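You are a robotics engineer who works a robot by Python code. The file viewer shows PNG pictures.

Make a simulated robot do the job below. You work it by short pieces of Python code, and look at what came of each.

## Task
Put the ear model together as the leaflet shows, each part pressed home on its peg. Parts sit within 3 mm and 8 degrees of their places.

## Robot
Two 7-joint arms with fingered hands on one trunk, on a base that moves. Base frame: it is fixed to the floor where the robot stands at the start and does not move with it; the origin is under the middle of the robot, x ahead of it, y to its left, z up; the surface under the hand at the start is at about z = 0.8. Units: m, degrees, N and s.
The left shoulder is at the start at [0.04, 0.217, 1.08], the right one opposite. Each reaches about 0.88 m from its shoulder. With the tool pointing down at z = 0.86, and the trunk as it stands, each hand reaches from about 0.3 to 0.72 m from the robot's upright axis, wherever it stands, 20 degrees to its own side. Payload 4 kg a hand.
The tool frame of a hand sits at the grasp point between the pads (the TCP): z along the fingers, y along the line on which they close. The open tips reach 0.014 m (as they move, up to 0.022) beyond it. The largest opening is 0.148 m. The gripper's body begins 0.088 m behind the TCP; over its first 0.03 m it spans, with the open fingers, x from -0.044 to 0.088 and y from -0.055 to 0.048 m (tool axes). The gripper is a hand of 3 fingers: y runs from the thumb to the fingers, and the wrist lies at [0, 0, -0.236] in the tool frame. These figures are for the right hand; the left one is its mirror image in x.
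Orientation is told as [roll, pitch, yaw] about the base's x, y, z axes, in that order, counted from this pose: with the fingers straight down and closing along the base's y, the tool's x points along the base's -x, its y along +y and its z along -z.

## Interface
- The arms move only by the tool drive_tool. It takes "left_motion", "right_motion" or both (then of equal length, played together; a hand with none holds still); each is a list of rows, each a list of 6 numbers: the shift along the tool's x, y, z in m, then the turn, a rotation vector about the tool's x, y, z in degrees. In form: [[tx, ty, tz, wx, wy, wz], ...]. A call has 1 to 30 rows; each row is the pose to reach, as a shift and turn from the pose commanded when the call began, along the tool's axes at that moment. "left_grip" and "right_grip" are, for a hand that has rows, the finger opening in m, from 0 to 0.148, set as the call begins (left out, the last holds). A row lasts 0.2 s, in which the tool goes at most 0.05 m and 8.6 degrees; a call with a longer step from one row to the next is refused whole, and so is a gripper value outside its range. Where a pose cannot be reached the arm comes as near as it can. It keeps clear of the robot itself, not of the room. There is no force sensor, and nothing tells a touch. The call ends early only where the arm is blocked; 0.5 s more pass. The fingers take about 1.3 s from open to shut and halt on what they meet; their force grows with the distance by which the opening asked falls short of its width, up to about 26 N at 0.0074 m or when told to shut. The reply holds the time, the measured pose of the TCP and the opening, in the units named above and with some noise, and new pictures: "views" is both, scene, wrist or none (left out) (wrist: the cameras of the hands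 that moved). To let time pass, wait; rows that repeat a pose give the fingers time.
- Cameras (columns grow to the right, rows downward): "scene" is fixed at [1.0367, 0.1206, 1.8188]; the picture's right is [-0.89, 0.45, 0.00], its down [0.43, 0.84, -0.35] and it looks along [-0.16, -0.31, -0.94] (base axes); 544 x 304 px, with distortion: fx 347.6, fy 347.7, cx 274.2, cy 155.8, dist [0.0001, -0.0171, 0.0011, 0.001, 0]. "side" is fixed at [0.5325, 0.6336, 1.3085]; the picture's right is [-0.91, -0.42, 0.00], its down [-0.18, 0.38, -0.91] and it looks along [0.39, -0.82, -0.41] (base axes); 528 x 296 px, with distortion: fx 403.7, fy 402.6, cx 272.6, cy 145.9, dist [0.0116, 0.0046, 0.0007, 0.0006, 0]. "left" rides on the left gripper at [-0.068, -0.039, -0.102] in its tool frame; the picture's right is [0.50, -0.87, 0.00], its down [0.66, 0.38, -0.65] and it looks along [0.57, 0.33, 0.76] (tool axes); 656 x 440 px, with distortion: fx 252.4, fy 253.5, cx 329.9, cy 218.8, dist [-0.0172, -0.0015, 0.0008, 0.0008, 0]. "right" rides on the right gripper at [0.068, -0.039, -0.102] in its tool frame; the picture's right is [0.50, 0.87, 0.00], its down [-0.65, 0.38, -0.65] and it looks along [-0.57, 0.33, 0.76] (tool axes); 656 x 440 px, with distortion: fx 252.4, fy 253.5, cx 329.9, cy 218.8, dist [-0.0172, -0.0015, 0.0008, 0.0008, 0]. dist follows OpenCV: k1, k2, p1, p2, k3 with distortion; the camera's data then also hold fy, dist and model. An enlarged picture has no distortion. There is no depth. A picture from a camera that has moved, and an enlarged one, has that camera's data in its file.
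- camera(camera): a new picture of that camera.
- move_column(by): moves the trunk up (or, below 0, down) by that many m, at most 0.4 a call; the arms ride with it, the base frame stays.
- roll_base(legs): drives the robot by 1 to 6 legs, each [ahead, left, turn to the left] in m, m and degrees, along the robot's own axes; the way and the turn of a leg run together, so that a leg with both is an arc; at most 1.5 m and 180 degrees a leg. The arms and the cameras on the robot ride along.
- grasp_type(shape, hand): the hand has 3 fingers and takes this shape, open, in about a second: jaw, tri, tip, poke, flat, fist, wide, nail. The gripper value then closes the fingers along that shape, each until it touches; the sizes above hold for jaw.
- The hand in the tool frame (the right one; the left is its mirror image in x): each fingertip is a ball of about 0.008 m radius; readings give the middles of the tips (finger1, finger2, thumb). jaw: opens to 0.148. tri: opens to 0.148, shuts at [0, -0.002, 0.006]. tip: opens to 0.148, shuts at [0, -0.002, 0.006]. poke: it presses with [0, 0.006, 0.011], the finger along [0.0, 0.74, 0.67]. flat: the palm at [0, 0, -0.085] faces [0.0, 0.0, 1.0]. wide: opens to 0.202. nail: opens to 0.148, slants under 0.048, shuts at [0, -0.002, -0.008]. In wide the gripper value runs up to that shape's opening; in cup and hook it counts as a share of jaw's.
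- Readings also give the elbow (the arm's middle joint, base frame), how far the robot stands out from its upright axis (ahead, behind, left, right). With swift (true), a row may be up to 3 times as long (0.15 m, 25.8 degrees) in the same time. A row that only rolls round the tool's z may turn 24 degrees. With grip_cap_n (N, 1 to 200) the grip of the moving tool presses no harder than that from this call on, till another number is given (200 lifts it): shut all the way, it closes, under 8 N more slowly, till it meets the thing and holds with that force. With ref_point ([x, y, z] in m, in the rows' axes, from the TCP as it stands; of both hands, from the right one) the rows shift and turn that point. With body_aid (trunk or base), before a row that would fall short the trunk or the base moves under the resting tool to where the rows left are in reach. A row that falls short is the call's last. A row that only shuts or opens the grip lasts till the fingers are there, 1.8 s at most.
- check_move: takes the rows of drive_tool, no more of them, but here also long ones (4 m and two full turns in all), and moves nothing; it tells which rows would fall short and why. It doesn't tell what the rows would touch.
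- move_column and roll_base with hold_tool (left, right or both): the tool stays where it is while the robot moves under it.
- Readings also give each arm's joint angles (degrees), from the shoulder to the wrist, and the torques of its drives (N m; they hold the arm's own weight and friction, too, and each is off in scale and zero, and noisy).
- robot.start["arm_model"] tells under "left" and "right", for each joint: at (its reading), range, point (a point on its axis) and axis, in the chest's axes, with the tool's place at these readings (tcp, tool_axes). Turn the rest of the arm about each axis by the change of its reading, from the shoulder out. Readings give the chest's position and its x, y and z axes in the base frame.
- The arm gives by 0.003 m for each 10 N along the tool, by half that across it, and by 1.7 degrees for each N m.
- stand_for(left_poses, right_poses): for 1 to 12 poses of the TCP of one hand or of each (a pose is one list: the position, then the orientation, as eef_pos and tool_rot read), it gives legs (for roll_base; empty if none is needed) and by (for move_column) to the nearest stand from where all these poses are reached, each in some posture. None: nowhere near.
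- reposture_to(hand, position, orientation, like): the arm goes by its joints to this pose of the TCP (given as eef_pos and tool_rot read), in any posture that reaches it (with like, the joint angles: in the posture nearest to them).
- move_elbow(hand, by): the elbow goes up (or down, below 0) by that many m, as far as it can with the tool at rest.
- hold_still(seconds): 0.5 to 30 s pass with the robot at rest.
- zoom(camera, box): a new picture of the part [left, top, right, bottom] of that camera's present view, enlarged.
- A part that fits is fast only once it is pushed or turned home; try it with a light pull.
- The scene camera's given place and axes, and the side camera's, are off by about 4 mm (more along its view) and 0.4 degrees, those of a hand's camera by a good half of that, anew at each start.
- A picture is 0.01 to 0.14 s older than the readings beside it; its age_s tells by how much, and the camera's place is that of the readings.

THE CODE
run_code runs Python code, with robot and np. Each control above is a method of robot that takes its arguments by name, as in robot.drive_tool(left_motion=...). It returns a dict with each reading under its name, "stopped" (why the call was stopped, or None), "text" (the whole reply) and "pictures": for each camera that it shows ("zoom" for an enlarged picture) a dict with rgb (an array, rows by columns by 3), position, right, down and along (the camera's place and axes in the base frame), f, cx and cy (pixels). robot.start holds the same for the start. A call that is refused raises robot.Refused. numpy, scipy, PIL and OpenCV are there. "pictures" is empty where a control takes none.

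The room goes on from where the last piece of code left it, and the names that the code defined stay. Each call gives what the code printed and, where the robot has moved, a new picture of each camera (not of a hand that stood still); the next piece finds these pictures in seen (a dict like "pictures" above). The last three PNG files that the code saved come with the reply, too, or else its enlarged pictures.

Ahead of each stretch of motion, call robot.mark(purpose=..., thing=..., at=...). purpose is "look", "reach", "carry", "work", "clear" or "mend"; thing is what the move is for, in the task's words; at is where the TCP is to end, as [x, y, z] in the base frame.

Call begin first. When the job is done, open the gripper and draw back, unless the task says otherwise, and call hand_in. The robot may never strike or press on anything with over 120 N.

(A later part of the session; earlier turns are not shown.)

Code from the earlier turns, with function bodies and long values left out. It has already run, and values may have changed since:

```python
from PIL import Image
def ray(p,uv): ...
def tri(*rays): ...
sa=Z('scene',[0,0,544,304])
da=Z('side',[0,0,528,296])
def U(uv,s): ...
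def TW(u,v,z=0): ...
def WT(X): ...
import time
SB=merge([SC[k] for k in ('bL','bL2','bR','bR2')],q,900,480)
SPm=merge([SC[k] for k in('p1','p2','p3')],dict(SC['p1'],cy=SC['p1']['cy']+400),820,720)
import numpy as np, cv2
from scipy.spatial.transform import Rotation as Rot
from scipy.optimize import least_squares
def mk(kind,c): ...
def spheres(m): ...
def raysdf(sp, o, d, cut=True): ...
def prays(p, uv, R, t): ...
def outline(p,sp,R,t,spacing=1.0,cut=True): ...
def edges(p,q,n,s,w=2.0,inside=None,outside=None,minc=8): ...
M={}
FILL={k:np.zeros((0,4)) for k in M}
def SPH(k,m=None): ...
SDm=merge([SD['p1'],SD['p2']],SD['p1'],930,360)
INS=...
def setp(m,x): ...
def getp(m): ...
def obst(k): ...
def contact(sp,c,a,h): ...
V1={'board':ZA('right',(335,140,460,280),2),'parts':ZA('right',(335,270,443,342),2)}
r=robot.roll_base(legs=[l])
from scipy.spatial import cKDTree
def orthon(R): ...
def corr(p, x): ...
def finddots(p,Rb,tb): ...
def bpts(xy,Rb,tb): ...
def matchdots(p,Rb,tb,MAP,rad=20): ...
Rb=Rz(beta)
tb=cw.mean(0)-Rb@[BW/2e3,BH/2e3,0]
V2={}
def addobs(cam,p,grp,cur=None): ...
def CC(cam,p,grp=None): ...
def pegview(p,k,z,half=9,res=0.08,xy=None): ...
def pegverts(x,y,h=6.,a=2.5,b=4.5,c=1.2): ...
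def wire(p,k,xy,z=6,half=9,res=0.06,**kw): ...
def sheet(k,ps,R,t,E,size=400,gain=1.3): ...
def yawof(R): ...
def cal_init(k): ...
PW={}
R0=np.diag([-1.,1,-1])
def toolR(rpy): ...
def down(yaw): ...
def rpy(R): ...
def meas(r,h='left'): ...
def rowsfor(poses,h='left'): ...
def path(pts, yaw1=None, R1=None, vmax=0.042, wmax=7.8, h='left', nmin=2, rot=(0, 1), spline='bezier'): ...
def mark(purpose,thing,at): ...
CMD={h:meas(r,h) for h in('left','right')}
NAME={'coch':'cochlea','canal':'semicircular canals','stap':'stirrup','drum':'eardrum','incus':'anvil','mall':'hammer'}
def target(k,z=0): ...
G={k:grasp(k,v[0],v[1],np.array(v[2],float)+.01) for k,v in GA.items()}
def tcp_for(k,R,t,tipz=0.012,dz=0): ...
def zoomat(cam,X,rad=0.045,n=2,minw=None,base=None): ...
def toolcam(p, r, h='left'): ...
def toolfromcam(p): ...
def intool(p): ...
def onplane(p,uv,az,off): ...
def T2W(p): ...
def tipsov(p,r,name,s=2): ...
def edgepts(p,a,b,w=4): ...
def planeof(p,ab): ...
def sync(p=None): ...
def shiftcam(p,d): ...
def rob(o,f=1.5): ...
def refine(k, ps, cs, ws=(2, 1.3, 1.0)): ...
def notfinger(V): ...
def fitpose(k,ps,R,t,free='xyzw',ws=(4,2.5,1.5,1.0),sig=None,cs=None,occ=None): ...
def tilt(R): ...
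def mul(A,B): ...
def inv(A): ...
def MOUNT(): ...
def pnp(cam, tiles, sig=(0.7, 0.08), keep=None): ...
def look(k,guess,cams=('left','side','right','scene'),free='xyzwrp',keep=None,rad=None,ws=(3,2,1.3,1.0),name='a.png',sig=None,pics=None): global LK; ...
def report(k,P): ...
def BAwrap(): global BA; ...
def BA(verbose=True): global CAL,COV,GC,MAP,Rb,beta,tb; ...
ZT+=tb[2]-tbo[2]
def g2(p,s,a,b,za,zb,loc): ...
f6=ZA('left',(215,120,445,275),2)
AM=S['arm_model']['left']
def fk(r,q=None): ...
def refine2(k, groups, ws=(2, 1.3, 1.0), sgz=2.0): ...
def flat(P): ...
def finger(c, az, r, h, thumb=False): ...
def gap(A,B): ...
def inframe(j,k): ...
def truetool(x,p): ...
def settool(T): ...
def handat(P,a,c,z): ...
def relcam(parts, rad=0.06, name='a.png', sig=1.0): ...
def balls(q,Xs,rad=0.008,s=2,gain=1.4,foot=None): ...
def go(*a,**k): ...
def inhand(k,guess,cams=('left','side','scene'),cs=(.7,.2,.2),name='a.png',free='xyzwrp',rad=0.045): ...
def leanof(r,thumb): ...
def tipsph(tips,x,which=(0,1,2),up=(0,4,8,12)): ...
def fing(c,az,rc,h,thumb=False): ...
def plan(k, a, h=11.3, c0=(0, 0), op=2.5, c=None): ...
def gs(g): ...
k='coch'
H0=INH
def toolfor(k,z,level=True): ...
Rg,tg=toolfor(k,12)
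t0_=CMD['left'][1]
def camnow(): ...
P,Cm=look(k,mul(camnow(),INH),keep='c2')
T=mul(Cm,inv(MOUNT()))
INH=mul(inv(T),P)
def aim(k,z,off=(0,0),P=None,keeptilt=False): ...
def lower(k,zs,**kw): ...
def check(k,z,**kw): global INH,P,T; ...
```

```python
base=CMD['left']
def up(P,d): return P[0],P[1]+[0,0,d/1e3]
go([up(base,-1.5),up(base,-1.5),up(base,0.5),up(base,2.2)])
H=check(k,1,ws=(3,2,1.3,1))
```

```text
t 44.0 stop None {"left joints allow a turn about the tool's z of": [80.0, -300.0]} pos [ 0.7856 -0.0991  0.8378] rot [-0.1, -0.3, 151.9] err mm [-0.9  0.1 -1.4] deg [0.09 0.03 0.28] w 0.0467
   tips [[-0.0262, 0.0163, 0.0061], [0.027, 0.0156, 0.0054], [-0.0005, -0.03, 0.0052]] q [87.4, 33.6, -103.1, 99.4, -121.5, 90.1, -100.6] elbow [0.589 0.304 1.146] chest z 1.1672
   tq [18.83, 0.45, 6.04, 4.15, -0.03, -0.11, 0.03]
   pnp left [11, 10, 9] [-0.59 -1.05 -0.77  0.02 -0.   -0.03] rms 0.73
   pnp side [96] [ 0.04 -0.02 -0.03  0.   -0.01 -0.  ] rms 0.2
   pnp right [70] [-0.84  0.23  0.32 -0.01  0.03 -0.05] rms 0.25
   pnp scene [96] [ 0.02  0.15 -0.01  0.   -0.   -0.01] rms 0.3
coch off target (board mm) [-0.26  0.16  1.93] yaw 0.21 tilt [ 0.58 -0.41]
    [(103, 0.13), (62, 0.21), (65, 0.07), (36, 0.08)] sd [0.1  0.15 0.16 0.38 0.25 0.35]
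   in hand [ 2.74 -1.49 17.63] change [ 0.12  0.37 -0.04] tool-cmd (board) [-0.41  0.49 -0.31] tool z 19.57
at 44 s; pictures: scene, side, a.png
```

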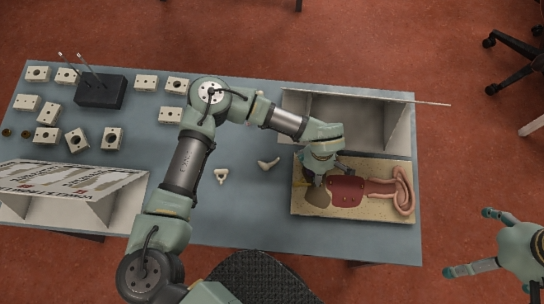

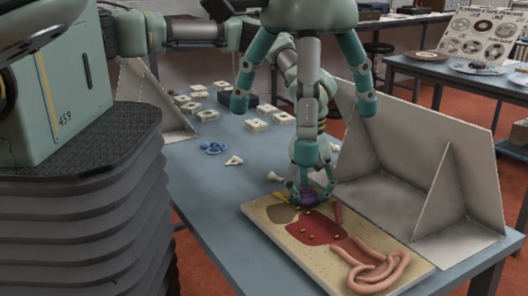

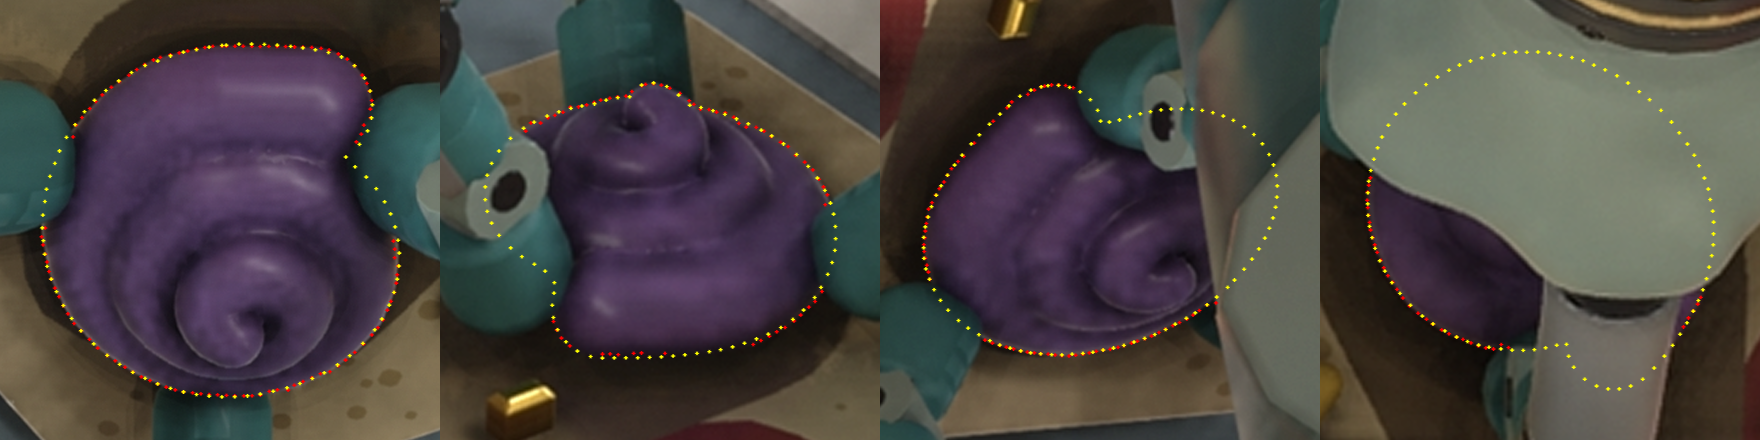

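```python
def restz(k,T0_,rc,P=None):
    # height of the TCP over the board at which the tips (centres at radius rc) meet the part from above
    P=P or target(k);s=SPH(k);s=np.c_[(s[:,:3]@P[0].T+(P[1]-T0_[1])*1e3),s[:,3]];s[:,2]+=(T0_[1][2]-target(k)[1][2])*1e3;zs=[]
    for az in(30,150,270):
        d=T0_[0]@np.array([np.cos(np.radians(az)),np.sin(np.radians(az)),0]);q=(s[:,3]+10)**2-((s[:,:2]-rc*d[:2])**2).sum(1)
        zs.append(np.max(np.where(q>0,s[:,2]+np.sqrt(np.maximum(q,0)),10))+6.3)
    return np.array(zs)
def overb(k,xy,z,R): return R,target(k)[1]+Rb@np.r_[xy,z]/1e3
Rp=down(yawof(T[0]@R0));best=min(((np.ptp(restz(k,overb(k,(x,y),0,Rp),11)),x,y) for x in np.arange(-3,3.1,.5) for y in np.arange(-3,3.1,.5)));print(best)
xy=best[1:];zc=restz(k,overb(k,xy,0,Rp),11);print(zc);zc=zc.mean()
go([up(base,0)])
go([CMD['left']]+path([up(base,15)[1],overb(k,xy,zc+3,Rp)[1]],R1=Rp,vmax=0.015,nmin=3),grip=0.055)
P,Cm=look(k,target(k),ws=(2.5,1.5,1),name='b.png',keep='c4');T=mul(Cm,inv(MOUNT()));settool(T)
go([CMD['left']]+[overb(k,xy,zc+d,Rp) for d in(0,-2.5,-5,-7,-7)],grip=0.0,grip_cap_n=200)
H=check(k,0,ws=(2.5,1.5,1))
```

```text
(np.float64(0.08751574710450427), np.float64(0.5), np.float64(-1.5))
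[41.3735 41.3221 41.286 ]
t 44.5 stop None {"left joints allow a turn about the tool's z of": [80.0, -300.0]} pos [ 0.7868 -0.0989  0.8379] rot [0.0, -0.5, 151.8] err mm [0.3 0.3 0.9] deg [0.09 0.25 0.18] w 0.0467
   tips [[-0.0262, 0.0163, 0.0061], [0.027, 0.0156, 0.0054], [-0.0005, -0.03, 0.0052]] q [87.3, 33.7, -103.1, 99.5, -121.6, 89.9, -100.4] elbow [0.589 0.305 1.149] chest z 1.1672
   tq [17.52, -0.01, 5.04, 4.34, 0.23, 0.08, 0.04]
t 46.4 stop None {"left joints allow a turn about the tool's z of": [70.0, -300.0]} pos [ 0.7907 -0.1014  0.8625] rot [-0.1, 0.1, 151.7] err mm [ 1.4 -1.1 -1.1] deg [ 0.04 -0.14 -0.05] w 0.0553
   tips [[-0.0315, 0.0182, 0.0055], [0.03, 0.0181, 0.006], [-0.0002, -0.0346, 0.0052]] q [90.4, 34.3, -102.9, 100.9, -119.8, 92.5, -101.4] elbow [0.59  0.301 1.162] chest z 1.1672
   tq [19.05, 0.22, 4.91, 3.17, 0.0, 0.29, 0.0]
   pnp left [17, 25, 17] [ 0.76 -0.31  0.03  0.01  0.07  0.03] rms 0.57
   pnp side [104] [ 0.   -0.02 -0.02  0.   -0.   -0.  ] rms 0.22
   pnp right [74] [-0.66  0.1   0.28 -0.02  0.02 -0.04] rms 0.24
   pnp scene [95] [ 0.02  0.16 -0.02  0.   -0.   -0.01] rms 0.26
coch off target (board mm) [-0.33  0.22 -0.88] yaw -0.09 tilt [ 0.31 -0.23]
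    [(126, 0.1), (76, 0.11), (76, 0.25), (49, 0.07)] sd [0.09 0.14 0.16 0.26 0.28 0.32]
   cmd<- [0.69 0.16 0.05] [ 0.05 -0.23  0.01]
t 49.6 stop None {"left joints allow a turn about the tool's z of": [70.0, -300.0]} pos [ 0.7885 -0.1007  0.8606] rot [0.4, -0.7, 151.7] err mm [-0.8 -0.4  7. ] deg [-0.02  0.81 -0.05] w 0.0
   tips [[-0.0047, 0.0043, 0.0067], [0.007, 0.0041, 0.0061], [0.0001, -0.0069, 0.0068]] q [89.9, 34.3, -102.8, 100.8, -120.5, 91.6, -100.9] elbow [0.593 0.302 1.16 ] chest z 1.1668
   tq [11.87, -0.08, 1.54, 2.05, -0.58, -0.28, -0.03]
   pnp left [14, 21, 12] [ 0.34  0.55  0.38  0.04 -0.04  0.11] rms 0.56
   pnp side [101] [-0.   -0.   -0.01  0.   -0.   -0.  ] rms 0.25
   pnp right [72] [-0.1   0.94  0.98 -0.02 -0.05  0.02] rms 0.26
   pnp scene [96] [ 0.03  0.15 -0.02  0.   -0.   -0.  ] rms 0.26
coch off target (board mm) [-0.24 -0.07 -0.7 ] yaw -0.21 tilt [0.08 0.28]
    [(77, 0.11), (61, 0.13), (52, 0.1), (62, 0.08)] sd [0.1  0.14 0.18 0.25 0.41 0.39]
   in hand [ 0.74 -1.26 42.68] change [-1.88  0.6  25.01] tool-cmd (board) [-1.02  0.45  7.66] tool z 41.99
at 50 s; pictures: scene, left, side, b.png, a.png
```

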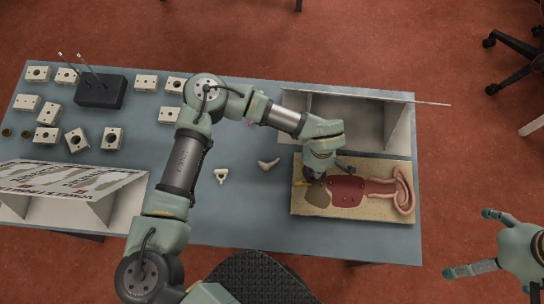

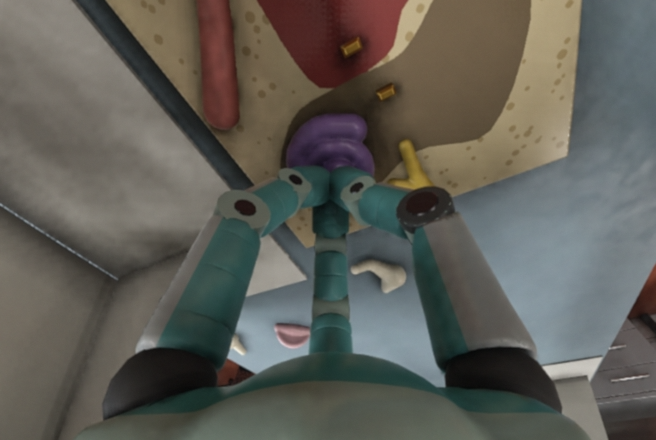

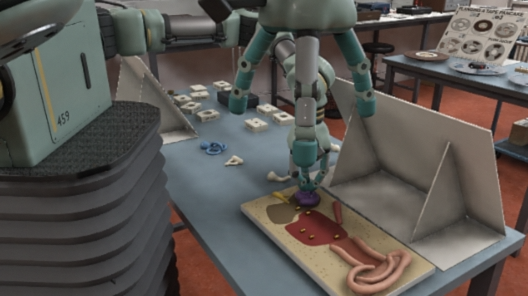

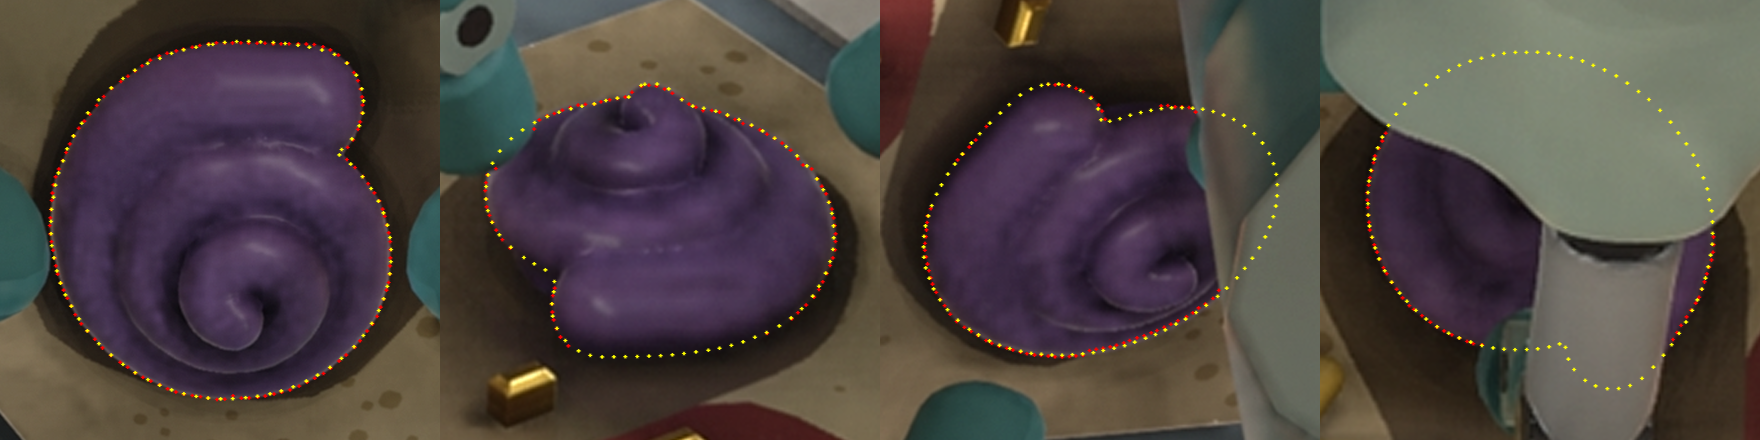

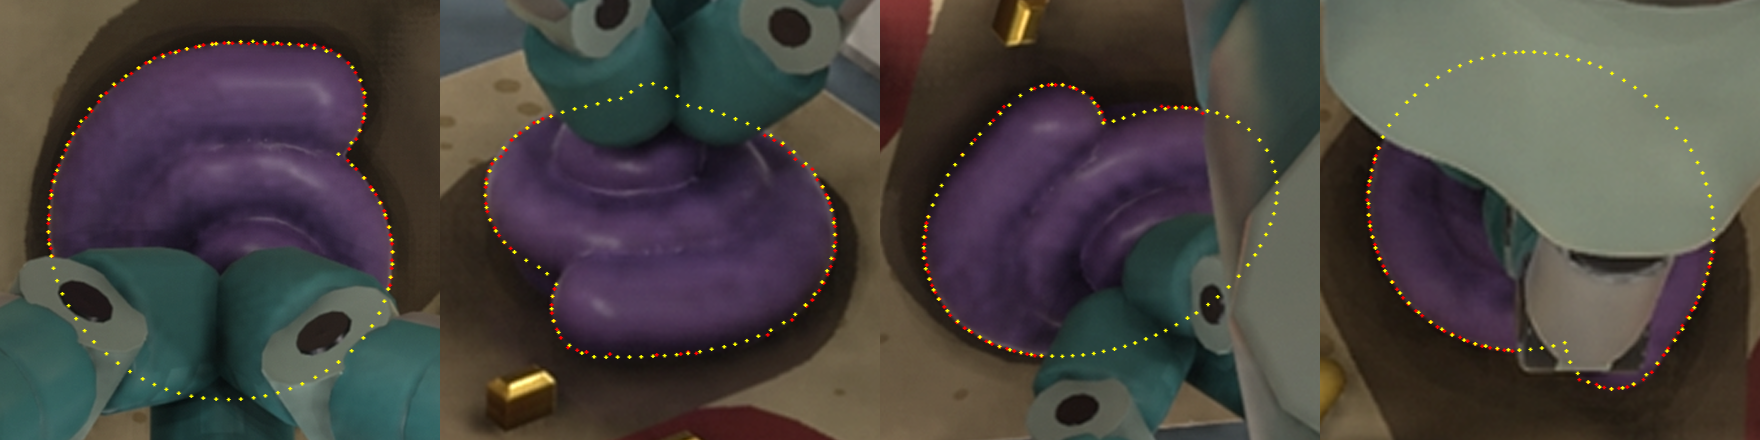

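```python
mark('work',NAME[k],overb(k,(-1.5,-2.6),17.5,Rp)[1])
go([overb(k,xy,zc+1,Rp),overb(k,xy,zc+1,Rp),overb(k,xy,zc,Rp),overb(k,(-1,-2),32,Rp),overb(k,(-1.5,-2.6),22,Rp),overb(k,(-1.5,-2.6),17.5,Rp)],grip=0.057)
go([CMD['left']],grip=0.0,grip_cap_n=6)
P,Cm=look(k,target(k),ws=(2.5,1.5,1),name='b.png');T=mul(Cm,inv(MOUNT()));INH=mul(inv(T),P);print('tool z',(T[1]-tb)[2]*1e3)
go([up(CMD['left'],1.2),up(CMD['left'],2.4)])
H=check(k,0,ws=(2.5,1.5,1))
```

```text
t 51.2 stop None {"left joints allow a turn about the tool's z of": [80.0, -300.0]} pos [ 0.7856 -0.1024  0.836 ] rot [0.5, -0.3, 151.8] err mm [-1.4 -2.2 -0.8] deg [-0.3   0.5   0.05] w 0.0561
   tips [[-0.032, 0.0179, 0.0061], [0.0318, 0.018, 0.0056], [0.0005, -0.0369, 0.006]] q [87.5, 33.5, -103.6, 99.3, -121.8, 89.6, -100.3] elbow [0.588 0.304 1.144] chest z 1.1662
   tq [18.27, 0.5, 4.84, 3.19, -0.18, 0.13, -0.06]
t 52.4 stop None {"left joints allow a turn about the tool's z of": [80.0, -300.0]} pos [ 0.7856 -0.102   0.8359] rot [0.4, -0.3, 151.7] err mm [-1.4 -1.8 -0.9] deg [-0.21  0.45 -0.05] w 0.0446
   tips [[-0.0263, 0.015, 0.0064], [0.0269, 0.0158, 0.0059], [0.0002, -0.0308, 0.0065]] q [87.5, 33.6, -103.6, 99.3, -121.8, 89.6, -100.2] elbow [0.588 0.304 1.144] chest z 1.1662
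   tq [18.91, 0.93, 4.88, 2.92, -0.44, 0.2, 0.03]
   pnp left [11, 11, 11] [ 1.47  0.48 -1.23  0.04  0.06  0.12] rms 0.62
   pnp side [98] [ 0.   -0.04 -0.01 -0.   -0.   -0.  ] rms 0.25
   pnp right [71] [-0.29  0.57 -0.03  0.03 -0.03  0.02] rms 0.22
   pnp scene [93] [ 0.01  0.15 -0.06  0.   -0.   -0.  ] rms 0.28
coch off target (board mm) [ 0.01 -0.08 -0.58] yaw -0.14 tilt [-0.09 -0.69]
    [(99, 0.12), (63, 0.16), (70, 0.07), (36, 0.09)] sd [0.1  0.15 0.15 0.44 0.22 0.36]
tool z 17.24218752185891
t 53.2 stop None {"left joints allow a turn about the tool's z of": [80.0, -300.0]} pos [ 0.7857 -0.102   0.8363] rot [0.4, -0.4, 151.8] err mm [-1.3 -1.8 -2.9] deg [-0.16  0.54  0.05] w 0.0446
   tips [[-0.0263, 0.015, 0.0064], [0.0269, 0.0158, 0.0059], [0.0002, -0.0308, 0.0065]] q [87.5, 33.6, -103.6, 99.5, -121.8, 89.7, -100.1] elbow [0.587 0.305 1.147] chest z 1.1662
   tq [21.09, 1.45, 5.95, 3.46, -0.32, 0.32, 0.02]
   pnp left [10, 11, 10] [ 1.45  0.49 -1.09  0.05  0.06  0.12] rms 0.68
   pnp side [97] [ 0.04 -0.   -0.03  0.   -0.01  0.  ] rms 0.25
   pnp right [69] [-0.32  0.65 -0.    0.04 -0.02  0.02] rms 0.24
   pnp scene [92] [ 0.03  0.16 -0.01  0.   -0.   -0.01] rms 0.33
coch off target (board mm) [ 0.02 -0.12 -0.64] yaw 0.06 tilt [-0.33 -0.69]
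    [(102, 0.13), (57, 0.15), (59, 0.07), (36, 0.1)] sd [0.1  0.15 0.16 0.42 0.26 0.35]
   in hand [ 2.75 -2.52 18.24] change [-0.08  0.03  0.45] tool-cmd (board) [-1.03 -0.07 -2.28] tool z 17.62
at 53 s; pictures: scene, left, side, b.png, a.png
```

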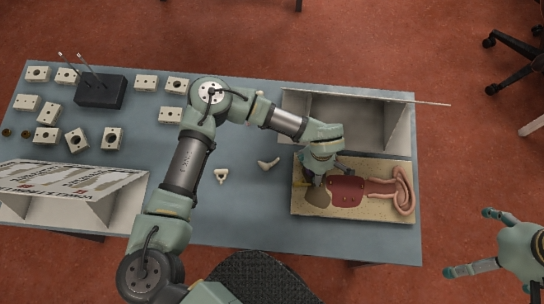

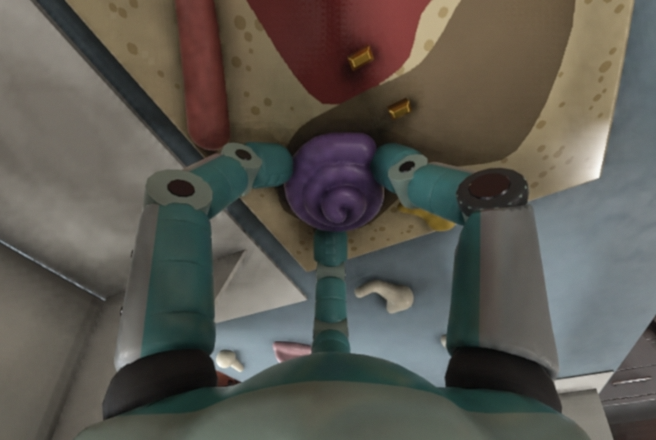

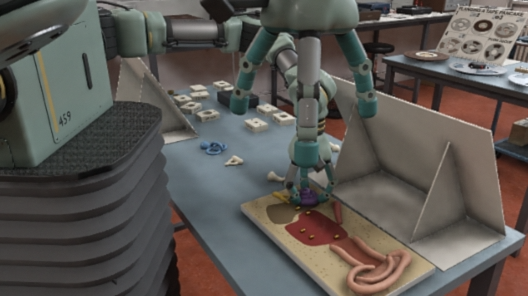

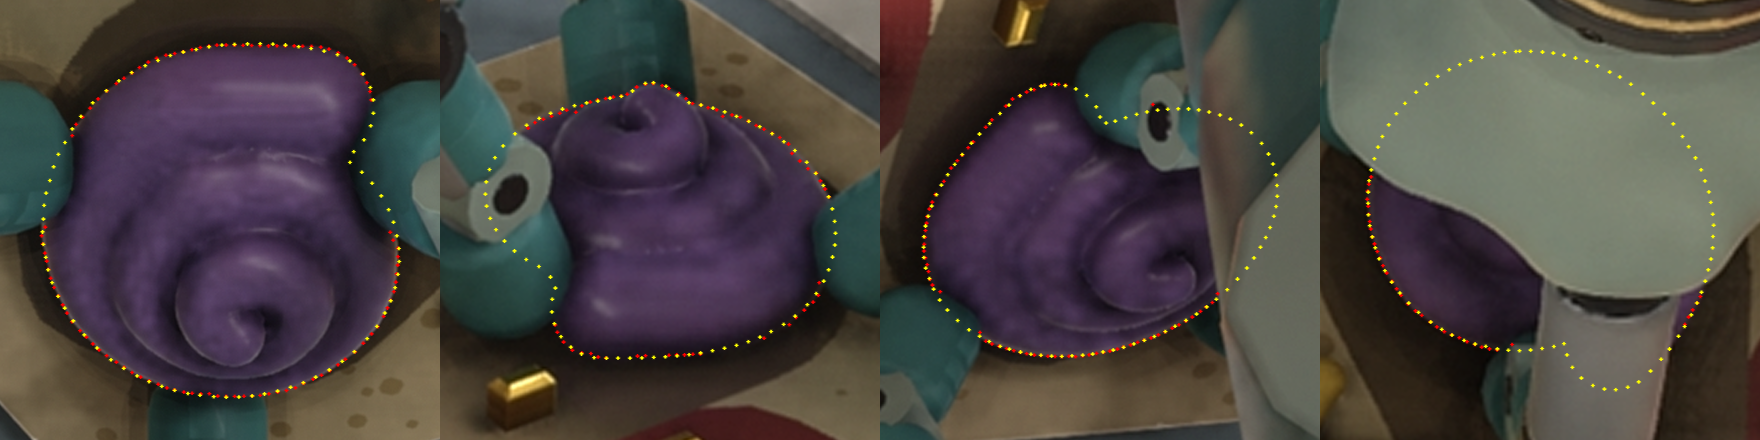

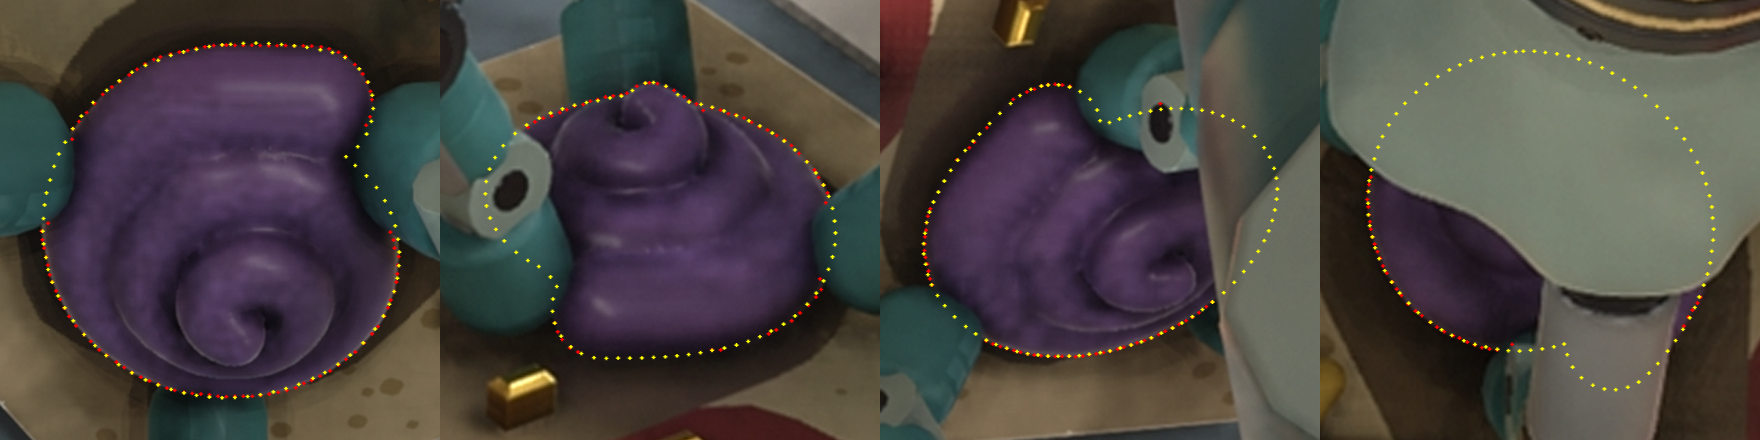

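```python
tbo=tb.copy();BA();dz=tb[2]-tbo[2]
ZT=0.7982+0.0008+dz;print('table',ZT,'board shift',(tb-tbo)*1e3)
for j in('coch','incus'):
    for h in M[j]: h['c'][:,2]-=0.8
    PW[j]=(PW[j][0],np.r_[(PW[j][1]+tb-tbo)[:2],ZT])
FILL['coch'][:,2]-=0.8
ims=[]
for j,vv in [('canal',[CC('left',V2['l_stap'],'L2')]),('stap',[CC('left',V2['l_stap'],'L2')]),('mall',[CC('left',V2['l_mall'],'L2')]),('drum',[])]:
    Pq,im=refine2(j,[[*flat(PW[j]),[CC('scene',SPm),CC('side',SDm)]+vv,[.3,.3]+[.4]*len(vv)]],sgz=1.5);PW[j]=Pq[0];ims.append(cv2.resize(im,(900,300)) if vv else np.hstack([cv2.resize(im,(600,300)),np.zeros((300,300,3),'u1')]))
Image.fromarray(np.vstack([np.hstack(ims[:2]),np.hstack(ims[2:])])).save('a.png')
for j in('canal','stap','mall','drum'): print(j,[np.round(h['c'],1).tolist() for h in M[j][:1]],[np.round(h['c'][:,2],1).tolist() for h in M[j][1:]])
# the yellow nerve
M['nerve']=[mk('l',[(308,99.5,3,4),(335,100,3,5),(350,103,4,8)]),mk('l',[(337,98,3,5),(330,84.5,3,4)])];FILL['nerve']=np.zeros((0,4))
INS['nerve']=lambda V:(V[...,2]<0.5*V[...,0])&(V[...,1]>0.68*V[...,0])
vs=[CC('left',V2['lb'],'L2'),CC('left',f6,'c1'),CC('side',V2['sd']),CC('scene',SB),CC('right',V1['board'],'far')];x0=getp(M['nerve']);x=x0.copy()
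for w in(3,2,1):
    s_=SPH('nerve',setp(M['nerve'],x));E=[]
    for p in vs: q,nn,s=outline(p,s_,Rb,tb);E.append(edges(p,q,nn,s,w,INS['nerve']))
    x=least_squares(lambda x:np.r_[np.concatenate([rob(raysdf(SPH('nerve',setp(M['nerve'],x)),*prays(p,e,Rb,tb))/.25,w) for p,e in zip(vs,E) if len(e)]),(x-x0)/2],x).x
M['nerve']=setp(M['nerve'],x);print([np.round(h['c'],1).tolist() for h in M['nerve']])
FIX=np.vstack([SPH('nerve'),spheres([mk('l',[(188.5,54.5,4,6.3),(243,14,5,10)]),mk('l',[(90,119,6,7),(115,119,6,7),(134,122,6,6.5)]),mk('l',[(90,73,6,7),(130,66,6,6.5)])])])
```

```text
board [0.5053 0.0086 0.8192] -31.344 sd [0.37 0.33 1.43 0.02 0.02 0.12]
left [-0.31  1.89  0.46  0.15 -0.03 -0.08] [0.25 0.96 1.13 0.04 0.08 0.09]
right [-0.22  0.03  0.34  0.06  0.01  0.15] [0.85 1.13 1.21 0.07 0.09 0.1 ]
scene [-2.5   5.09 -5.69 -0.37  0.2  -0.3 ] [1.14 1.32 1.4  0.06 0.06 0.11]
side [ 1.32  3.6  -2.3  -0.11  0.14 -0.26] [1.57 1.35 0.73 0.03 0.11 0.06]
[0.26, 0.31, 0.35, 0.4, 0.24, 0.15, 0.15, 0.27, 0.15, 0.19, 0.24, 0.29, 0.28, 0.28, 0.37, 0.47, 0.39, 0.28, 0.46]
L2 [-0.56 -0.06  0.24  0.   -0.04  0.  ]; R2 [-0.07 -0.    0.03 -0.01  0.02  0.01]; c1 [ 0.45 -0.18  0.19 -0.   -0.04  0.02]; c2 [ 0.15  0.42 -0.5   0.04  0.   -0.03]; c3 [-0.11  0.24 -0.35 -0.02  0.09 -0.03]; c4 [ 0.33 -0.26  0.42 -0.    0.01  0.03]; far [ 0.66  0.04 -0.04  0.07 -0.1  -0.03]
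table 0.7989025291209823 board shift [-0.4039 -0.0913 -0.0975]
canal [([1.1729, -0.2666, 0.7989], 107.45)] line 0.16 [0.14, 0.09, 0.08] cam [0.25 0.35 0.24]
stap [([1.0395, -0.2277, 0.7989], -116.15)] line 0.35 [0.06, 0.05, 0.07] cam [0.27 0.45 0.12]
mall [([0.8149, -0.4155, 0.7989], 50.61)] line 0.35 [0.05, 0.05, 0.04] cam [0.13 0.19 0.16]
drum [([0.8795, -0.3425, 0.7989], -60.45)] line 0.37 [0.12, 0.06] cam [0.28 0.48]
canal [[[0.1, 0.1, 7.1, 14.3], [5.8, 19.9, 5.1, 6.6]]] [[3.3, 3.7, 3.3, 3.6, 3.9, 4.1, 3.8, 3.7, 3.7, 3.4, 1.8, 5.5, 4.4], [3.5, 3.5, 3.4, 3.6, 4.4, 3.4, 3.9, 3.7, 3.8, 3.5, 3.9, 3.5, 3.8], [7.1, 15.9, 22.4, 24.7, 21.7, 15.3, 5.2]]
stap [[[-0.4, 14.6, 5.8, 8.5], [-0.1, -15.1, 5.8, 8.5]]] [[4.3, 4.1, 4.3, 4.2], [6.8, 4.5, 4.2, 5.4], [4.0, 4.2]]
mall [[[-0.0, -0.2, 7.5, 12.0]]] [[5.7, 4.2, 3.6]]
drum [[[4.2, 19.0, 5.1, 6.0], [2.5, 9.9, 5.1, 7.6], [0.4, -0.0, 5.8, 8.6], [-1.6, -9.9, 5.6, 7.8], [-3.7, -19.6, 4.7, 6.1]]] [[6.9, 16.0, 22.9, 25.9, 23.5, 16.4, 7.1]]
[[[307.7, 98.9, 0.9, 3.4], [334.1, 100.5, 0.3, 5.0], [350.5, 102.6, -0.5, 8.2]], [[339.7, 97.0, -0.4, 5.6], [329.0, 84.1, 0.9, 3.2]]]
at 53 s; pictures: a.png
```

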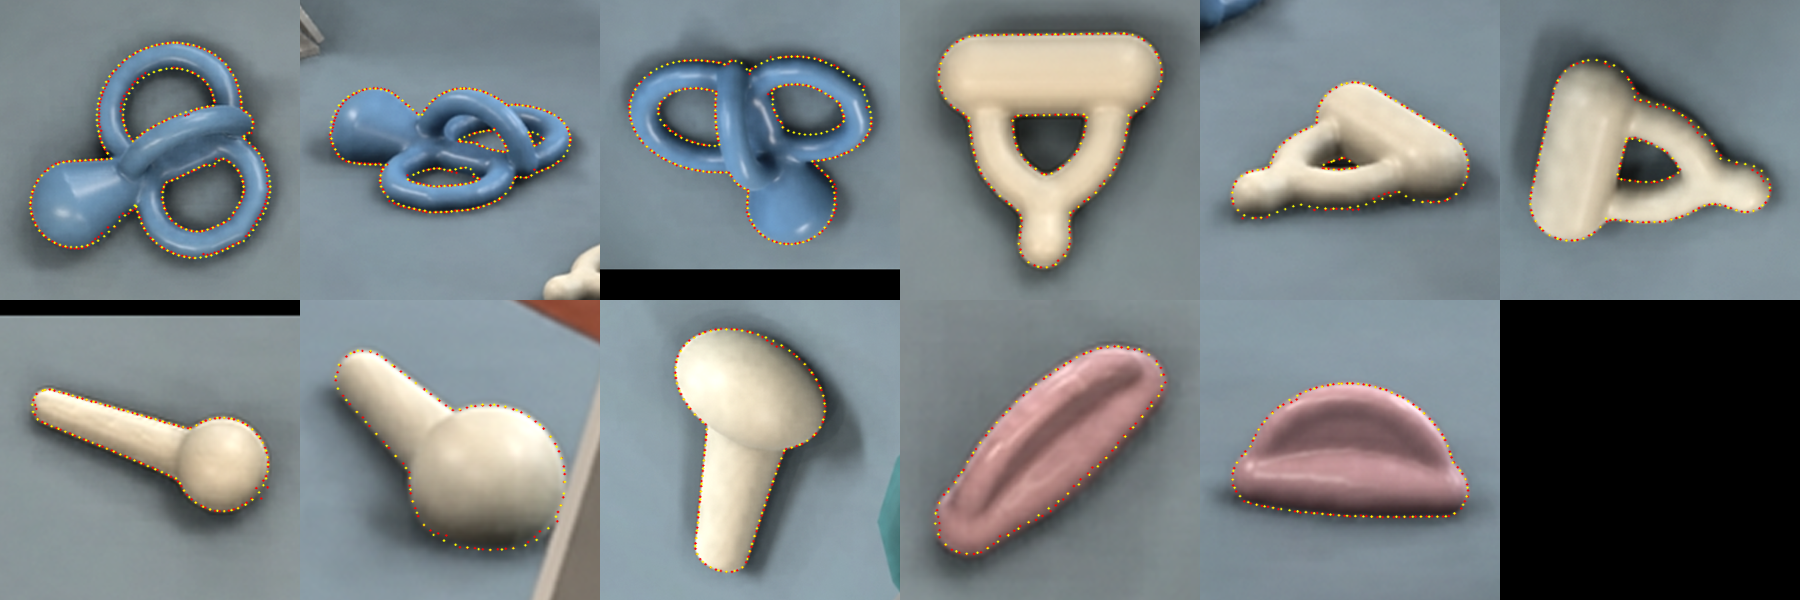

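```python
def search(k,As,Hs,cs,op=2.0,maxlat=32,maxel=26,maxd=7,top=8,minr=14):
    sp=SPH(k);ob=obst(k);ob=ob[np.linalg.norm(ob[:,:2],axis=1)<85];out=[]
    for h in Hs:
        for a in As:
            for c in cs:
                c=np.array(c,float);Cn=[contact(sp,c,a+120*i,h) for i in range(3)];rr=np.array([x[0] for x in Cn])
                if np.ptp(rr)>maxd or rr.min()<minr: continue
                lat=np.array([np.degrees(np.arctan2(x[3][0]*x[2][1]-x[3][1]*x[2][0],x[2][:2]@x[3])) for x in Cn]);el=np.degrees(np.arcsin([x[2][2] for x in Cn]))
                if np.abs(lat).max()>maxlat or el.max()>maxel: continue
                for th in range(3):
                    cl=[gap(fing(c,a+120*i,rr[i],h,i==th),ob) for i in range(3)];cl2=[gap(fing(c,a+120*i,rr.max()+op,h,i==th),ob) for i in range(3)]
                    out.append((min(min(cl),min(cl2)+0.8)-0.02*np.abs(lat).max()-0.05*el.max(),f"thumb={(a+120*th)%360} a={a} h={h} c={c} r={np.round(rr,1)} lat={np.round(lat)} el={np.round(el)} cl={np.round(cl,1)} cl2={np.round(cl2,1)}"))
    out.sort(key=lambda o:-o[0])
    for o in out[:top]: print(round(o[0],2),o[1])
def grid2(x0,x1,y0,y1,s=1.): return [(x,y) for x in np.arange(x0,x1+.01,s) for y in np.arange(y0,y1+.01,s)]
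t0=time.time()
print('canal');search('canal',range(0,24,3),(10.5,12,13.5,15),grid2(-4,3,-4,3))
print('mall');search('mall',range(48,76,3),(10.5,12,13.5),grid2(-3,3,-3,3),maxlat=45)
print('stap');search('stap',range(0,120,4),(10.5,),grid2(-16,-2,-6,6),maxlat=45,maxel=35,top=10)
print(time.time()-t0)
```

```text
canal
2.9 thumb=9 a=9 h=15 c=[-4.  0.] r=[25.3 18.5 19.4] lat=[  2.   9. -10.] el=[20. 20. 20.] cl=[ 6.2 11.1  4.1] cl2=[ 5.  15.5  3.5]
2.9 thumb=129 a=9 h=15 c=[-4.  0.] r=[25.3 18.5 19.4] lat=[  2.   9. -10.] el=[20. 20. 20.] cl=[ 6.2 11.1  4.1] cl2=[ 5.  15.5  3.5]
2.9 thumb=249 a=9 h=15 c=[-4.  0.] r=[25.3 18.5 19.4] lat=[  2.   9. -10.] el=[20. 20. 20.] cl=[ 6.2 11.1  4.1] cl2=[ 5.  15.5  3.5]
2.58 thumb=9 a=9 h=15 c=[-4. -1.] r=[25.4 19.2 18.5] lat=[-1. 10. -9.] el=[20. 20. 20.] cl=[ 6.  10.6  3.8] cl2=[ 4.7 14.7  3.2]
2.58 thumb=129 a=9 h=15 c=[-4. -1.] r=[25.4 19.2 18.5] lat=[-1. 10. -9.] el=[20. 20. 20.] cl=[ 6.  10.6  3.8] cl2=[ 4.7 14.7  3.2]
2.58 thumb=249 a=9 h=15 c=[-4. -1.] r=[25.4 19.2 18.5] lat=[-1. 10. -9.] el=[20. 20. 20.] cl=[ 6.  10.6  3.8] cl2=[ 4.7 14.7  3.2]
2.05 thumb=9 a=9 h=15 c=[-3.  0.] r=[24.3 19.3 19.9] lat=[ 1. 10. -8.] el=[20. 21. 20.] cl=[ 6.2 11.8  3.3] cl2=[ 4.9 15.1  2.7]
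2.05 thumb=129 a=9 h=15 c=[-3.  0.] r=[24.3 19.3 19.9] lat=[ 1. 10. -8.] el=[20. 21. 20.] cl=[ 6.2 11.8  3.3] cl2=[ 4.9 15.1  2.7]
mall
1.74 thumb=66 a=66 h=13.5 c=[-3. -1.] r=[21.2 16.4 20.3] lat=[ 7.  1. -8.] el=[17. 17. 17.] cl=[4.6 4.1 2.8] cl2=[5.2 3.6 2. ]
1.74 thumb=186 a=66 h=13.5 c=[-3. -1.] r=[21.2 16.4 20.3] lat=[ 7.  1. -8.] el=[17. 17. 17.] cl=[4.6 4.1 2.8] cl2=[5.2 3.6 2. ]
1.74 thumb=306 a=66 h=13.5 c=[-3. -1.] r=[21.2 16.4 20.3] lat=[ 7.  1. -8.] el=[17. 17. 17.] cl=[4.6 4.1 2.8] cl2=[5.2 3.6 2. ]
1.72 thumb=63 a=63 h=13.5 c=[-3.  1.] r=[19.4 16.5 22. ] lat=[ 9. -4. -5.] el=[17. 17. 17.] cl=[4.5 6.7 2.8] cl2=[5.8 6.6 2.3]
1.72 thumb=183 a=63 h=13.5 c=[-3.  1.] r=[19.4 16.5 22. ] lat=[ 9. -4. -5.] el=[17. 17. 17.] cl=[4.5 6.7 2.8] cl2=[5.8 6.6 2.3]
1.72 thumb=303 a=63 h=13.5 c=[-3.  1.] r=[19.4 16.5 22. ] lat=[ 9. -4. -5.] el=[17. 17. 17.] cl=[4.5 6.7 2.8] cl2=[5.8 6.6 2.3]
1.56 thumb=60 a=60 h=13.5 c=[-2.  2.] r=[18.3 17.3 22.3] lat=[ 8. -7. -2.] el=[17. 17. 17.] cl=[3.2 8.4 2.6] cl2=[5.  8.6 2.2]
1.56 thumb=180 a=60 h=13.5 c=[-2.  2.] r=[18.3 17.3 22.3] lat=[ 8. -7. -2.] el=[17. 17. 17.] cl=[3.2 8.4 2.6] cl2=[5.  8.6 2.2]
stap
-2.65 thumb=72 a=72 h=10.5 c=[-16.  -3.] r=[34.8 29.2 35.4] lat=[ 35.  35. -13.] el=[16. 27. 16.] cl=[ 0.5 15.   2.9] cl2=[-1.4 10.8  1.5]
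-2.65 thumb=192 a=72 h=10.5 c=[-16.  -3.] r=[34.8 29.2 35.4] lat=[ 35.  35. -13.] el=[16. 27. 16.] cl=[ 0.5 15.2  2.9] cl2=[-1.4 10.8  1.5]
-2.65 thumb=312 a=72 h=10.5 c=[-16.  -3.] r=[34.8 29.2 35.4] lat=[ 35.  35. -13.] el=[16. 27. 16.] cl=[ 0.5 15.   3.1] cl2=[-1.4 10.8  1.7]
-2.79 thumb=76 a=76 h=10.5 c=[-15.  -2.] r=[32.3 29.4 36. ] lat=[39. 39. -3.] el=[16. 27. 16.] cl=[ 2.3 14.5  0.2] cl2=[-1.4  9.5 -1.3]
-2.79 thumb=196 a=76 h=10.5 c=[-15.  -2.] r=[32.3 29.4 36. ] lat=[39. 39. -3.] el=[16. 27. 16.] cl=[ 2.3 14.9  0.2] cl2=[-1.4  9.5 -1.3]
-2.79 thumb=316 a=76 h=10.5 c=[-15.  -2.] r=[32.3 29.4 36. ] lat=[39. 39. -3.] el=[16. 27. 16.] cl=[ 2.3 14.5  0.4] cl2=[-1.4  9.5 -1.2]
-3.12 thumb=76 a=76 h=10.5 c=[-14.  -2.] r=[32.8 30.1 35.3] lat=[34. 41. -1.] el=[16. 27. 16.] cl=[ 1.2 14.5 -0.2] cl2=[-1.7 10.2 -1.6]
-3.12 thumb=196 a=76 h=10.5 c=[-14.  -2.] r=[32.8 30.1 35.3] lat=[34. 41. -1.] el=[16. 27. 16.] cl=[ 1.2 14.8 -0.2] cl2=[-1.7 10.2 -1.6]
-3.12 thumb=316 a=76 h=10.5 c=[-14.  -2.] r=[32.8 30.1 35.3] lat=[34. 41. -1.] el=[16. 27. 16.] cl=[ 1.2 14.5  0.1] cl2=[-1.7 10.2 -1.6]
-3.16 thumb=72 a=72 h=10.5 c=[-15.  -3.] r=[35.1 30.  34.9] lat=[ 31.  37. -10.] el=[16. 27. 16.] cl=[-0.4 14.9  2.3] cl2=[-1.9 11.2  0.8]
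34.92033290863037
at 53 s; pictures: none, as the robot has not moved
```

```python
rings=spheres(M['canal'][1:])
for h in(12,13,14,15,16):
    for a in(0,3,6,9,12):
        rc=np.sqrt((14.3+8.4)**2-(h-7.1)**2);F_=[fing((0.1,0.1),a+120*i,rc,h) for i in range(3)];F2=[fing((0.1,0.1),a+120*i,rc+3.5,h) for i in range(3)]
        print(h,a,'rc',round(rc,1),'el',round(np.degrees(np.arcsin((h-7.1)/22.7))),'own',[round(min(gap(f,rings),gap(g,rings)),1) for f,g in zip(F_[:2],F2[:2])],'board',[round(gap(f,obst('canal')),1) for f in F_],[round(gap(f,obst('canal')),1) for f in F2])
```

```text
12 0 rc 22.2 el 12 own [2.8, -5.8] board [3.0, 16.3, 2.5] [0.7, 18.0, 2.7]
12 3 rc 22.2 el 12 own [1.7, -5.4] board [3.0, 15.3, 1.4] [0.6, 17.0, 1.4]
12 6 rc 22.2 el 12 own [0.6, -4.9] board [3.1, 14.3, 0.4] [0.8, 15.9, 0.1]
12 9 rc 22.2 el 12 own [-0.5, -4.2] board [3.4, 13.3, -0.7] [1.1, 14.8, -1.1]
12 12 rc 22.2 el 12 own [-1.5, -3.4] board [3.7, 12.2, -1.7] [1.6, 13.6, -2.3]
13 0 rc 21.9 el 15 own [3.4, -4.8] board [3.9, 16.4, 2.9] [1.6, 18.2, 3.0]
13 3 rc 21.9 el 15 own [2.2, -4.4] board [3.9, 15.5, 1.8] [1.6, 17.1, 1.8]
13 6 rc 21.9 el 15 own [1.2, -3.9] board [4.0, 14.5, 0.8] [1.7, 16.0, 0.6]
13 9 rc 21.9 el 15 own [0.1, -3.3] board [4.2, 13.5, -0.2] [2.0, 14.9, -0.6]
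13 12 rc 21.9 el 15 own [-0.8, -2.6] board [4.5, 12.5, -1.2] [2.5, 13.8, -1.8]
14 0 rc 21.6 el 18 own [3.9, -3.8] board [4.8, 16.6, 3.3] [2.6, 18.3, 3.4]
14 3 rc 21.6 el 18 own [2.8, -3.4] board [4.8, 15.6, 2.3] [2.6, 17.3, 2.2]
14 6 rc 21.6 el 18 own [1.8, -3.0] board [4.9, 14.7, 1.3] [2.7, 16.2, 1.0]
14 9 rc 21.6 el 18 own [0.9, -2.4] board [5.1, 13.7, 0.3] [3.0, 15.1, -0.1]
14 12 rc 21.6 el 18 own [-0.0, -1.7] board [5.4, 12.7, -0.7] [3.4, 14.0, -1.2]
15 0 rc 21.3 el 20 own [4.5, -2.8] board [5.8, 16.8, 3.7] [3.6, 18.4, 3.8]
15 3 rc 21.3 el 20 own [3.5, -2.4] board [5.8, 15.9, 2.7] [3.6, 17.4, 2.7]
15 6 rc 21.3 el 20 own [2.5, -2.0] board [5.9, 14.9, 1.8] [3.7, 16.4, 1.6]
15 9 rc 21.3 el 20 own [1.6, -1.5] board [6.0, 14.0, 0.8] [4.0, 15.3, 0.5]
15 12 rc 21.3 el 20 own [0.8, -0.9] board [6.3, 13.0, -0.1] [4.3, 14.2, -0.6]
16 0 rc 20.9 el 23 own [5.1, -1.7] board [6.8, 17.0, 4.2] [4.7, 18.6, 4.3]
16 3 rc 20.9 el 23 own [4.2, -1.4] board [6.8, 16.1, 3.3] [4.6, 17.6, 3.2]
16 6 rc 20.9 el 23 own [3.3, -1.0] board [6.9, 15.2, 2.3] [4.8, 16.6, 2.1]
16 9 rc 20.9 el 23 own [2.4, -0.5] board [7.0, 14.2, 1.5] [5.0, 15.5, 1.1]
16 12 rc 20.9 el 23 own [1.6, 0.1] board [7.3, 13.3, 0.6] [5.3, 14.5, 0.1]
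at 53 s; pictures: none, as the robot has not moved
```

```python
def fk2(rr,q):
    q=np.array(q,float);Rr=np.eye(3);tt=np.zeros(3);pts=[];ax=[]
    for i in range(7):
        p=np.array(AM['point'][i]);a=np.array(AM['axis'][i]);a=a/np.linalg.norm(a);pts.append(Rr@p+tt);ax.append(Rr@a)
        Ri=Rot.from_rotvec(a*np.radians(q[i]-AM['at'][i])).as_matrix();tt=tt+Rr@(p-Ri@p);Rr=Rr@Ri
    pts.append(Rr@np.array(AM['tcp'])+tt);Cc=orthon(np.array(rr['chest axes']).T)
    return np.array(pts)@Cc.T+rr['chest position'],np.array(ax)@Cc.T,Cc@Rr@orthon(np.array(AM['tool_axes']).T)
def simik(rr,q,poses,Wt=np.ones(7),sub=3):
    q=np.array(q,float);out=[];J,A,Rq=fk2(rr,q);prev=(Rq,J[7])
    for R,t in poses:
        for it in range(sub):
            J,A,Rq=fk2(rr,q);e=np.r_[t-J[7],Rot.from_matrix(R@Rq.T).as_rotvec()]
            Jm=np.vstack([np.cross(A,J[7]-J[:7]).T,A.T]);q=q+np.degrees(Wt*np.linalg.lstsq(Jm*Wt,e,rcond=None)[0])
        out.append(q.copy())
    return np.array(out)
qs_=[[105.4,40.3,-86.5,110.1,-116.4,121.9,-60.7],[85.3,82.5,-98.2,104.5,-121.8,92.7,-62.0],[79.2,80.2,-99.5,102,-120.6,83.9,-58.5],[82,33.9,-93.1,101,-132.5,102.5,13.8],[70.6,56.4,-80.3,107,-135.5,105.1,64.1],[67.8,55.5,-80,105.5,-136.2,102.3,65.4],[70.1,65.1,-84.4,107.3,-131.4,96.5,30.2],[72.1,66,-88.2,108.9,-130.1,94,3.6],[88.5,33.7,-102.8,99.2,-120.3,91.2,-102.1]]
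for qa,qb in zip(qs_[:-1],qs_[1:]):
    Ja,_,Ra=fk2(r,qa);Jb,_,Rb_=fk2(r,qb);rv=Rot.from_matrix(Rb_@Ra.T).as_rotvec()
    ps_=[(Rot.from_rotvec(rv*f).as_matrix()@Ra,Ja[7]+(Jb[7]-Ja[7])*f) for f in np.linspace(0,1,25)[1:]]
    q=simik(r,qa,ps_)[-1];print(np.round(q-qb,1),'elbow dz',round(fk2(r,q)[0][3,2]-Jb[3,2],3))
c2=[tri(ray(CC('scene',sa),U(a,2)),ray(CC('side',da),U(b,2))) for a,b in[((217,396),(281,117)),((303,342),(395,270)),((276,467),(276,299))]];print([(WT(x[0]),x[1][0]) for x in c2])
```

```text
[-2.8  0.   3.2 -0.  -0.5  0.6 -0.3] elbow dz -0.002
[ 0.7 -0.  -0.8  0.   0.2 -0.2  0.1] elbow dz 0.001
[-0.9  0.   1.4 -0.  -1.2  1.3 -0.8] elbow dz -0.004
[-0.3 -0.   0.5 -0.  -0.3  0.3 -0.2] elbow dz -0.001
[ 0.1  0.  -0.1  0.   0.1 -0.1  0. ] elbow dz 0.0
[ 0.2  0.  -0.3  0.   0.1 -0.2  0.1] elbow dz 0.001
[ 0.3  0.  -0.4  0.   0.2 -0.2  0.1] elbow dz 0.001
[ 0.8 -0.2 -1.2  0.   1.  -1.1  0.5] elbow dz 0.004
[(array([0.7922, 0.5237, 1.0698]), 0.005893533743755127), (array([0.8162, 0.3762, 0.807 ]), 0.002206536674737035), (array([0.8134, 0.5652, 0.8035]), 0.0006438269641529817)]
at 53 s; pictures: none, as the robot has not moved
```

```python
def quad(a,b,c,n=(30,20)):
    a,b,c=map(np.array,(a,b,c));return np.array([a+(b-a)*i+(c-a)*j for i in np.linspace(0,1,n[0]) for j in np.linspace(0,1,n[1])])
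def trg(a,b,c):
    a,b,c=map(np.array,(a,b,c));return np.array([a+(b-a)*i+(c-a)*j for i in np.linspace(0,1,20) for j in np.linspace(0,1,20) if i+j<=1.001])
ST1=np.vstack([quad(TW(0.015,0.043,.8),TW(0.436,0.043,.8),TW(0.015,0.2,1.066),(43,32))]+[trg(TW(u,.043,.8),TW(u,.238,.8),TW(u,.175,1.02)) for u in(.085,.367)])
ST2=quad(TW(0.795,0.372,.8),TW(1.25,0.372,.8),TW(0.795,0.526,1.07),(46,32))
TS1,TS2=cKDTree(ST1),cKDTree(ST2)
def armclear(rr,q):
    J,A,Rq=fk2(rr,q);seg=lambda a,b,r0,r1,n=10:[(a+(b-a)*f,r0+(r1-r0)*f) for f in np.linspace(0,1,n)]
    body={'upper':seg(J[1],J[3],.058,.06),'elbow':[(J[3],.075)]+seg(J[3],J[4],.065,.052),'fore':seg(J[4],J[5],.045,.042),'wrist':[(J[5],.057)]+seg(J[5],J[7]-Rq[:,2]*.105,.042,.05),
      'cam':[(J[7]+Rq@np.array(x),y) for x,y in[((-.073,-.042,-.11),.022),((-.06,-.035,-.14),.015)]],'fingers':[(J[7]+Rq@np.array([.062*np.cos(a),.062*np.sin(a),-.047]),.014) for a in np.radians([30,150,270])]}
    out={}
    for n,b in body.items():
        X=np.array([x for x,_ in b]);Rr=np.array([x for _,x in b]);out[n]=min((TS1.query(X)[0]-Rr).min(),(TS2.query(X)[0]-Rr).min())
    return out
def pathclear(rr,q,poses):
    Q=simik(rr,q,poses);C_=[armclear(rr,x) for x in Q]
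    print('   clearance mm',{n:int(min(c[n] for c in C_)*1e3) for n in C_[0]},'end q',np.round(Q[-1]),'elbow',np.round(WT(fk2(rr,Q[-1])[0][3]),3));return Q[-1]
def elbowup(rr,q,by):
    q=np.array(q,float);z0=fk2(rr,q)[0][3,2];J0,_,Ra=fk2(rr,q)
    for it in range(400):
        J,A,_=fk2(rr,q);n=np.linalg.svd(np.vstack([np.cross(A,J[7]-J[:7]).T,A.T]))[2][-1]
        d=fk2(rr,q+n*.01)[0][3,2]-J[3,2];q=simik(rr,q+n*np.sign(d*by)*.5,[(Ra,J0[7])],sub=1)[-1]
        if abs(fk2(rr,q)[0][3,2]-z0)>=abs(by): break
    return q
k='canal';A_=9;dth=np.radians(249);cG=2.5*np.array([np.cos(dth),np.sin(dth)])+.1;hG=14.7
g=plan(k,129,hG,c=cG);print(gs(g))
Rg,tg=handat(PW[k],129,cG,ZT+(hG+6.3)/1e3);print(rpy(Rg),WT(tg))
save=CMD['left'];CMD['left']=up(save,25)
pp_=path([CMD['left'][1]+[0,0,0.04],TW(0.6,0.36,0.90),tg+[0,0,0.06],tg+[0,0,0.028]],R1=Rg,rot=(0.03,0.97));CMD['left']=save;print(len(pp_))
for by in(0,0.06,0.1,0.14):
    q=elbowup(r,r['left_joint angles'],by) if by else r['left_joint angles'];print(by,np.round(q));pathclear(r,q,[up(save,25)]+pp_+[(Rg,tg)])
```

```text
canal a=129 h=14.7 c=[-0.8 -2.2] r=[43.2 18.9 22.5] lat=[81, 0, -6] el=[61, 20, 20] cl=[24.7, 0.7, 5.5] cl2=[26.7, 3.8, 0.3]
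[  0.       0.     -33.5467] [0.7316 0.3942 0.8199]
27
0 [  88.   34. -104.  100. -122.   90. -100.]
   clearance mm {'upper': 34, 'elbow': 28, 'fore': 45, 'wrist': 26, 'cam': 60, 'fingers': -4} end q [  77.  104. -107.  134. -132.   80.   45.] elbow [0.956 0.513 1.172]
0.06 [ 100.   29. -123.  100. -106.   72.  -93.]
   clearance mm {'upper': -23, 'elbow': -38, 'fore': 0, 'wrist': 26, 'cam': 60, 'fingers': -4} end q [ 115.  111. -133.  134. -140.   99.   32.] elbow [0.963 0.544 1.102]
0.1 [ 107.   24. -136.  100.  -94.   58.  -91.]
   clearance mm {'upper': -54, 'elbow': -68, 'fore': -41, 'wrist': 26, 'cam': 60, 'fingers': -4} end q [ 139.  123. -142.  134. -157.  126.   11.] elbow [0.943 0.572 1.015]
0.14 [ 114.   15. -150.  100.  -77.   43.  -92.]
   clearance mm {'upper': 114, 'elbow': 145, 'fore': 82, 'wrist': 26, 'cam': 60, 'fingers': -4} end q [ 163.   63. -221.  134. -127.   35.   79.] elbow [0.86  0.422 1.302]
at 53 s; pictures: none, as the robot has not moved
```

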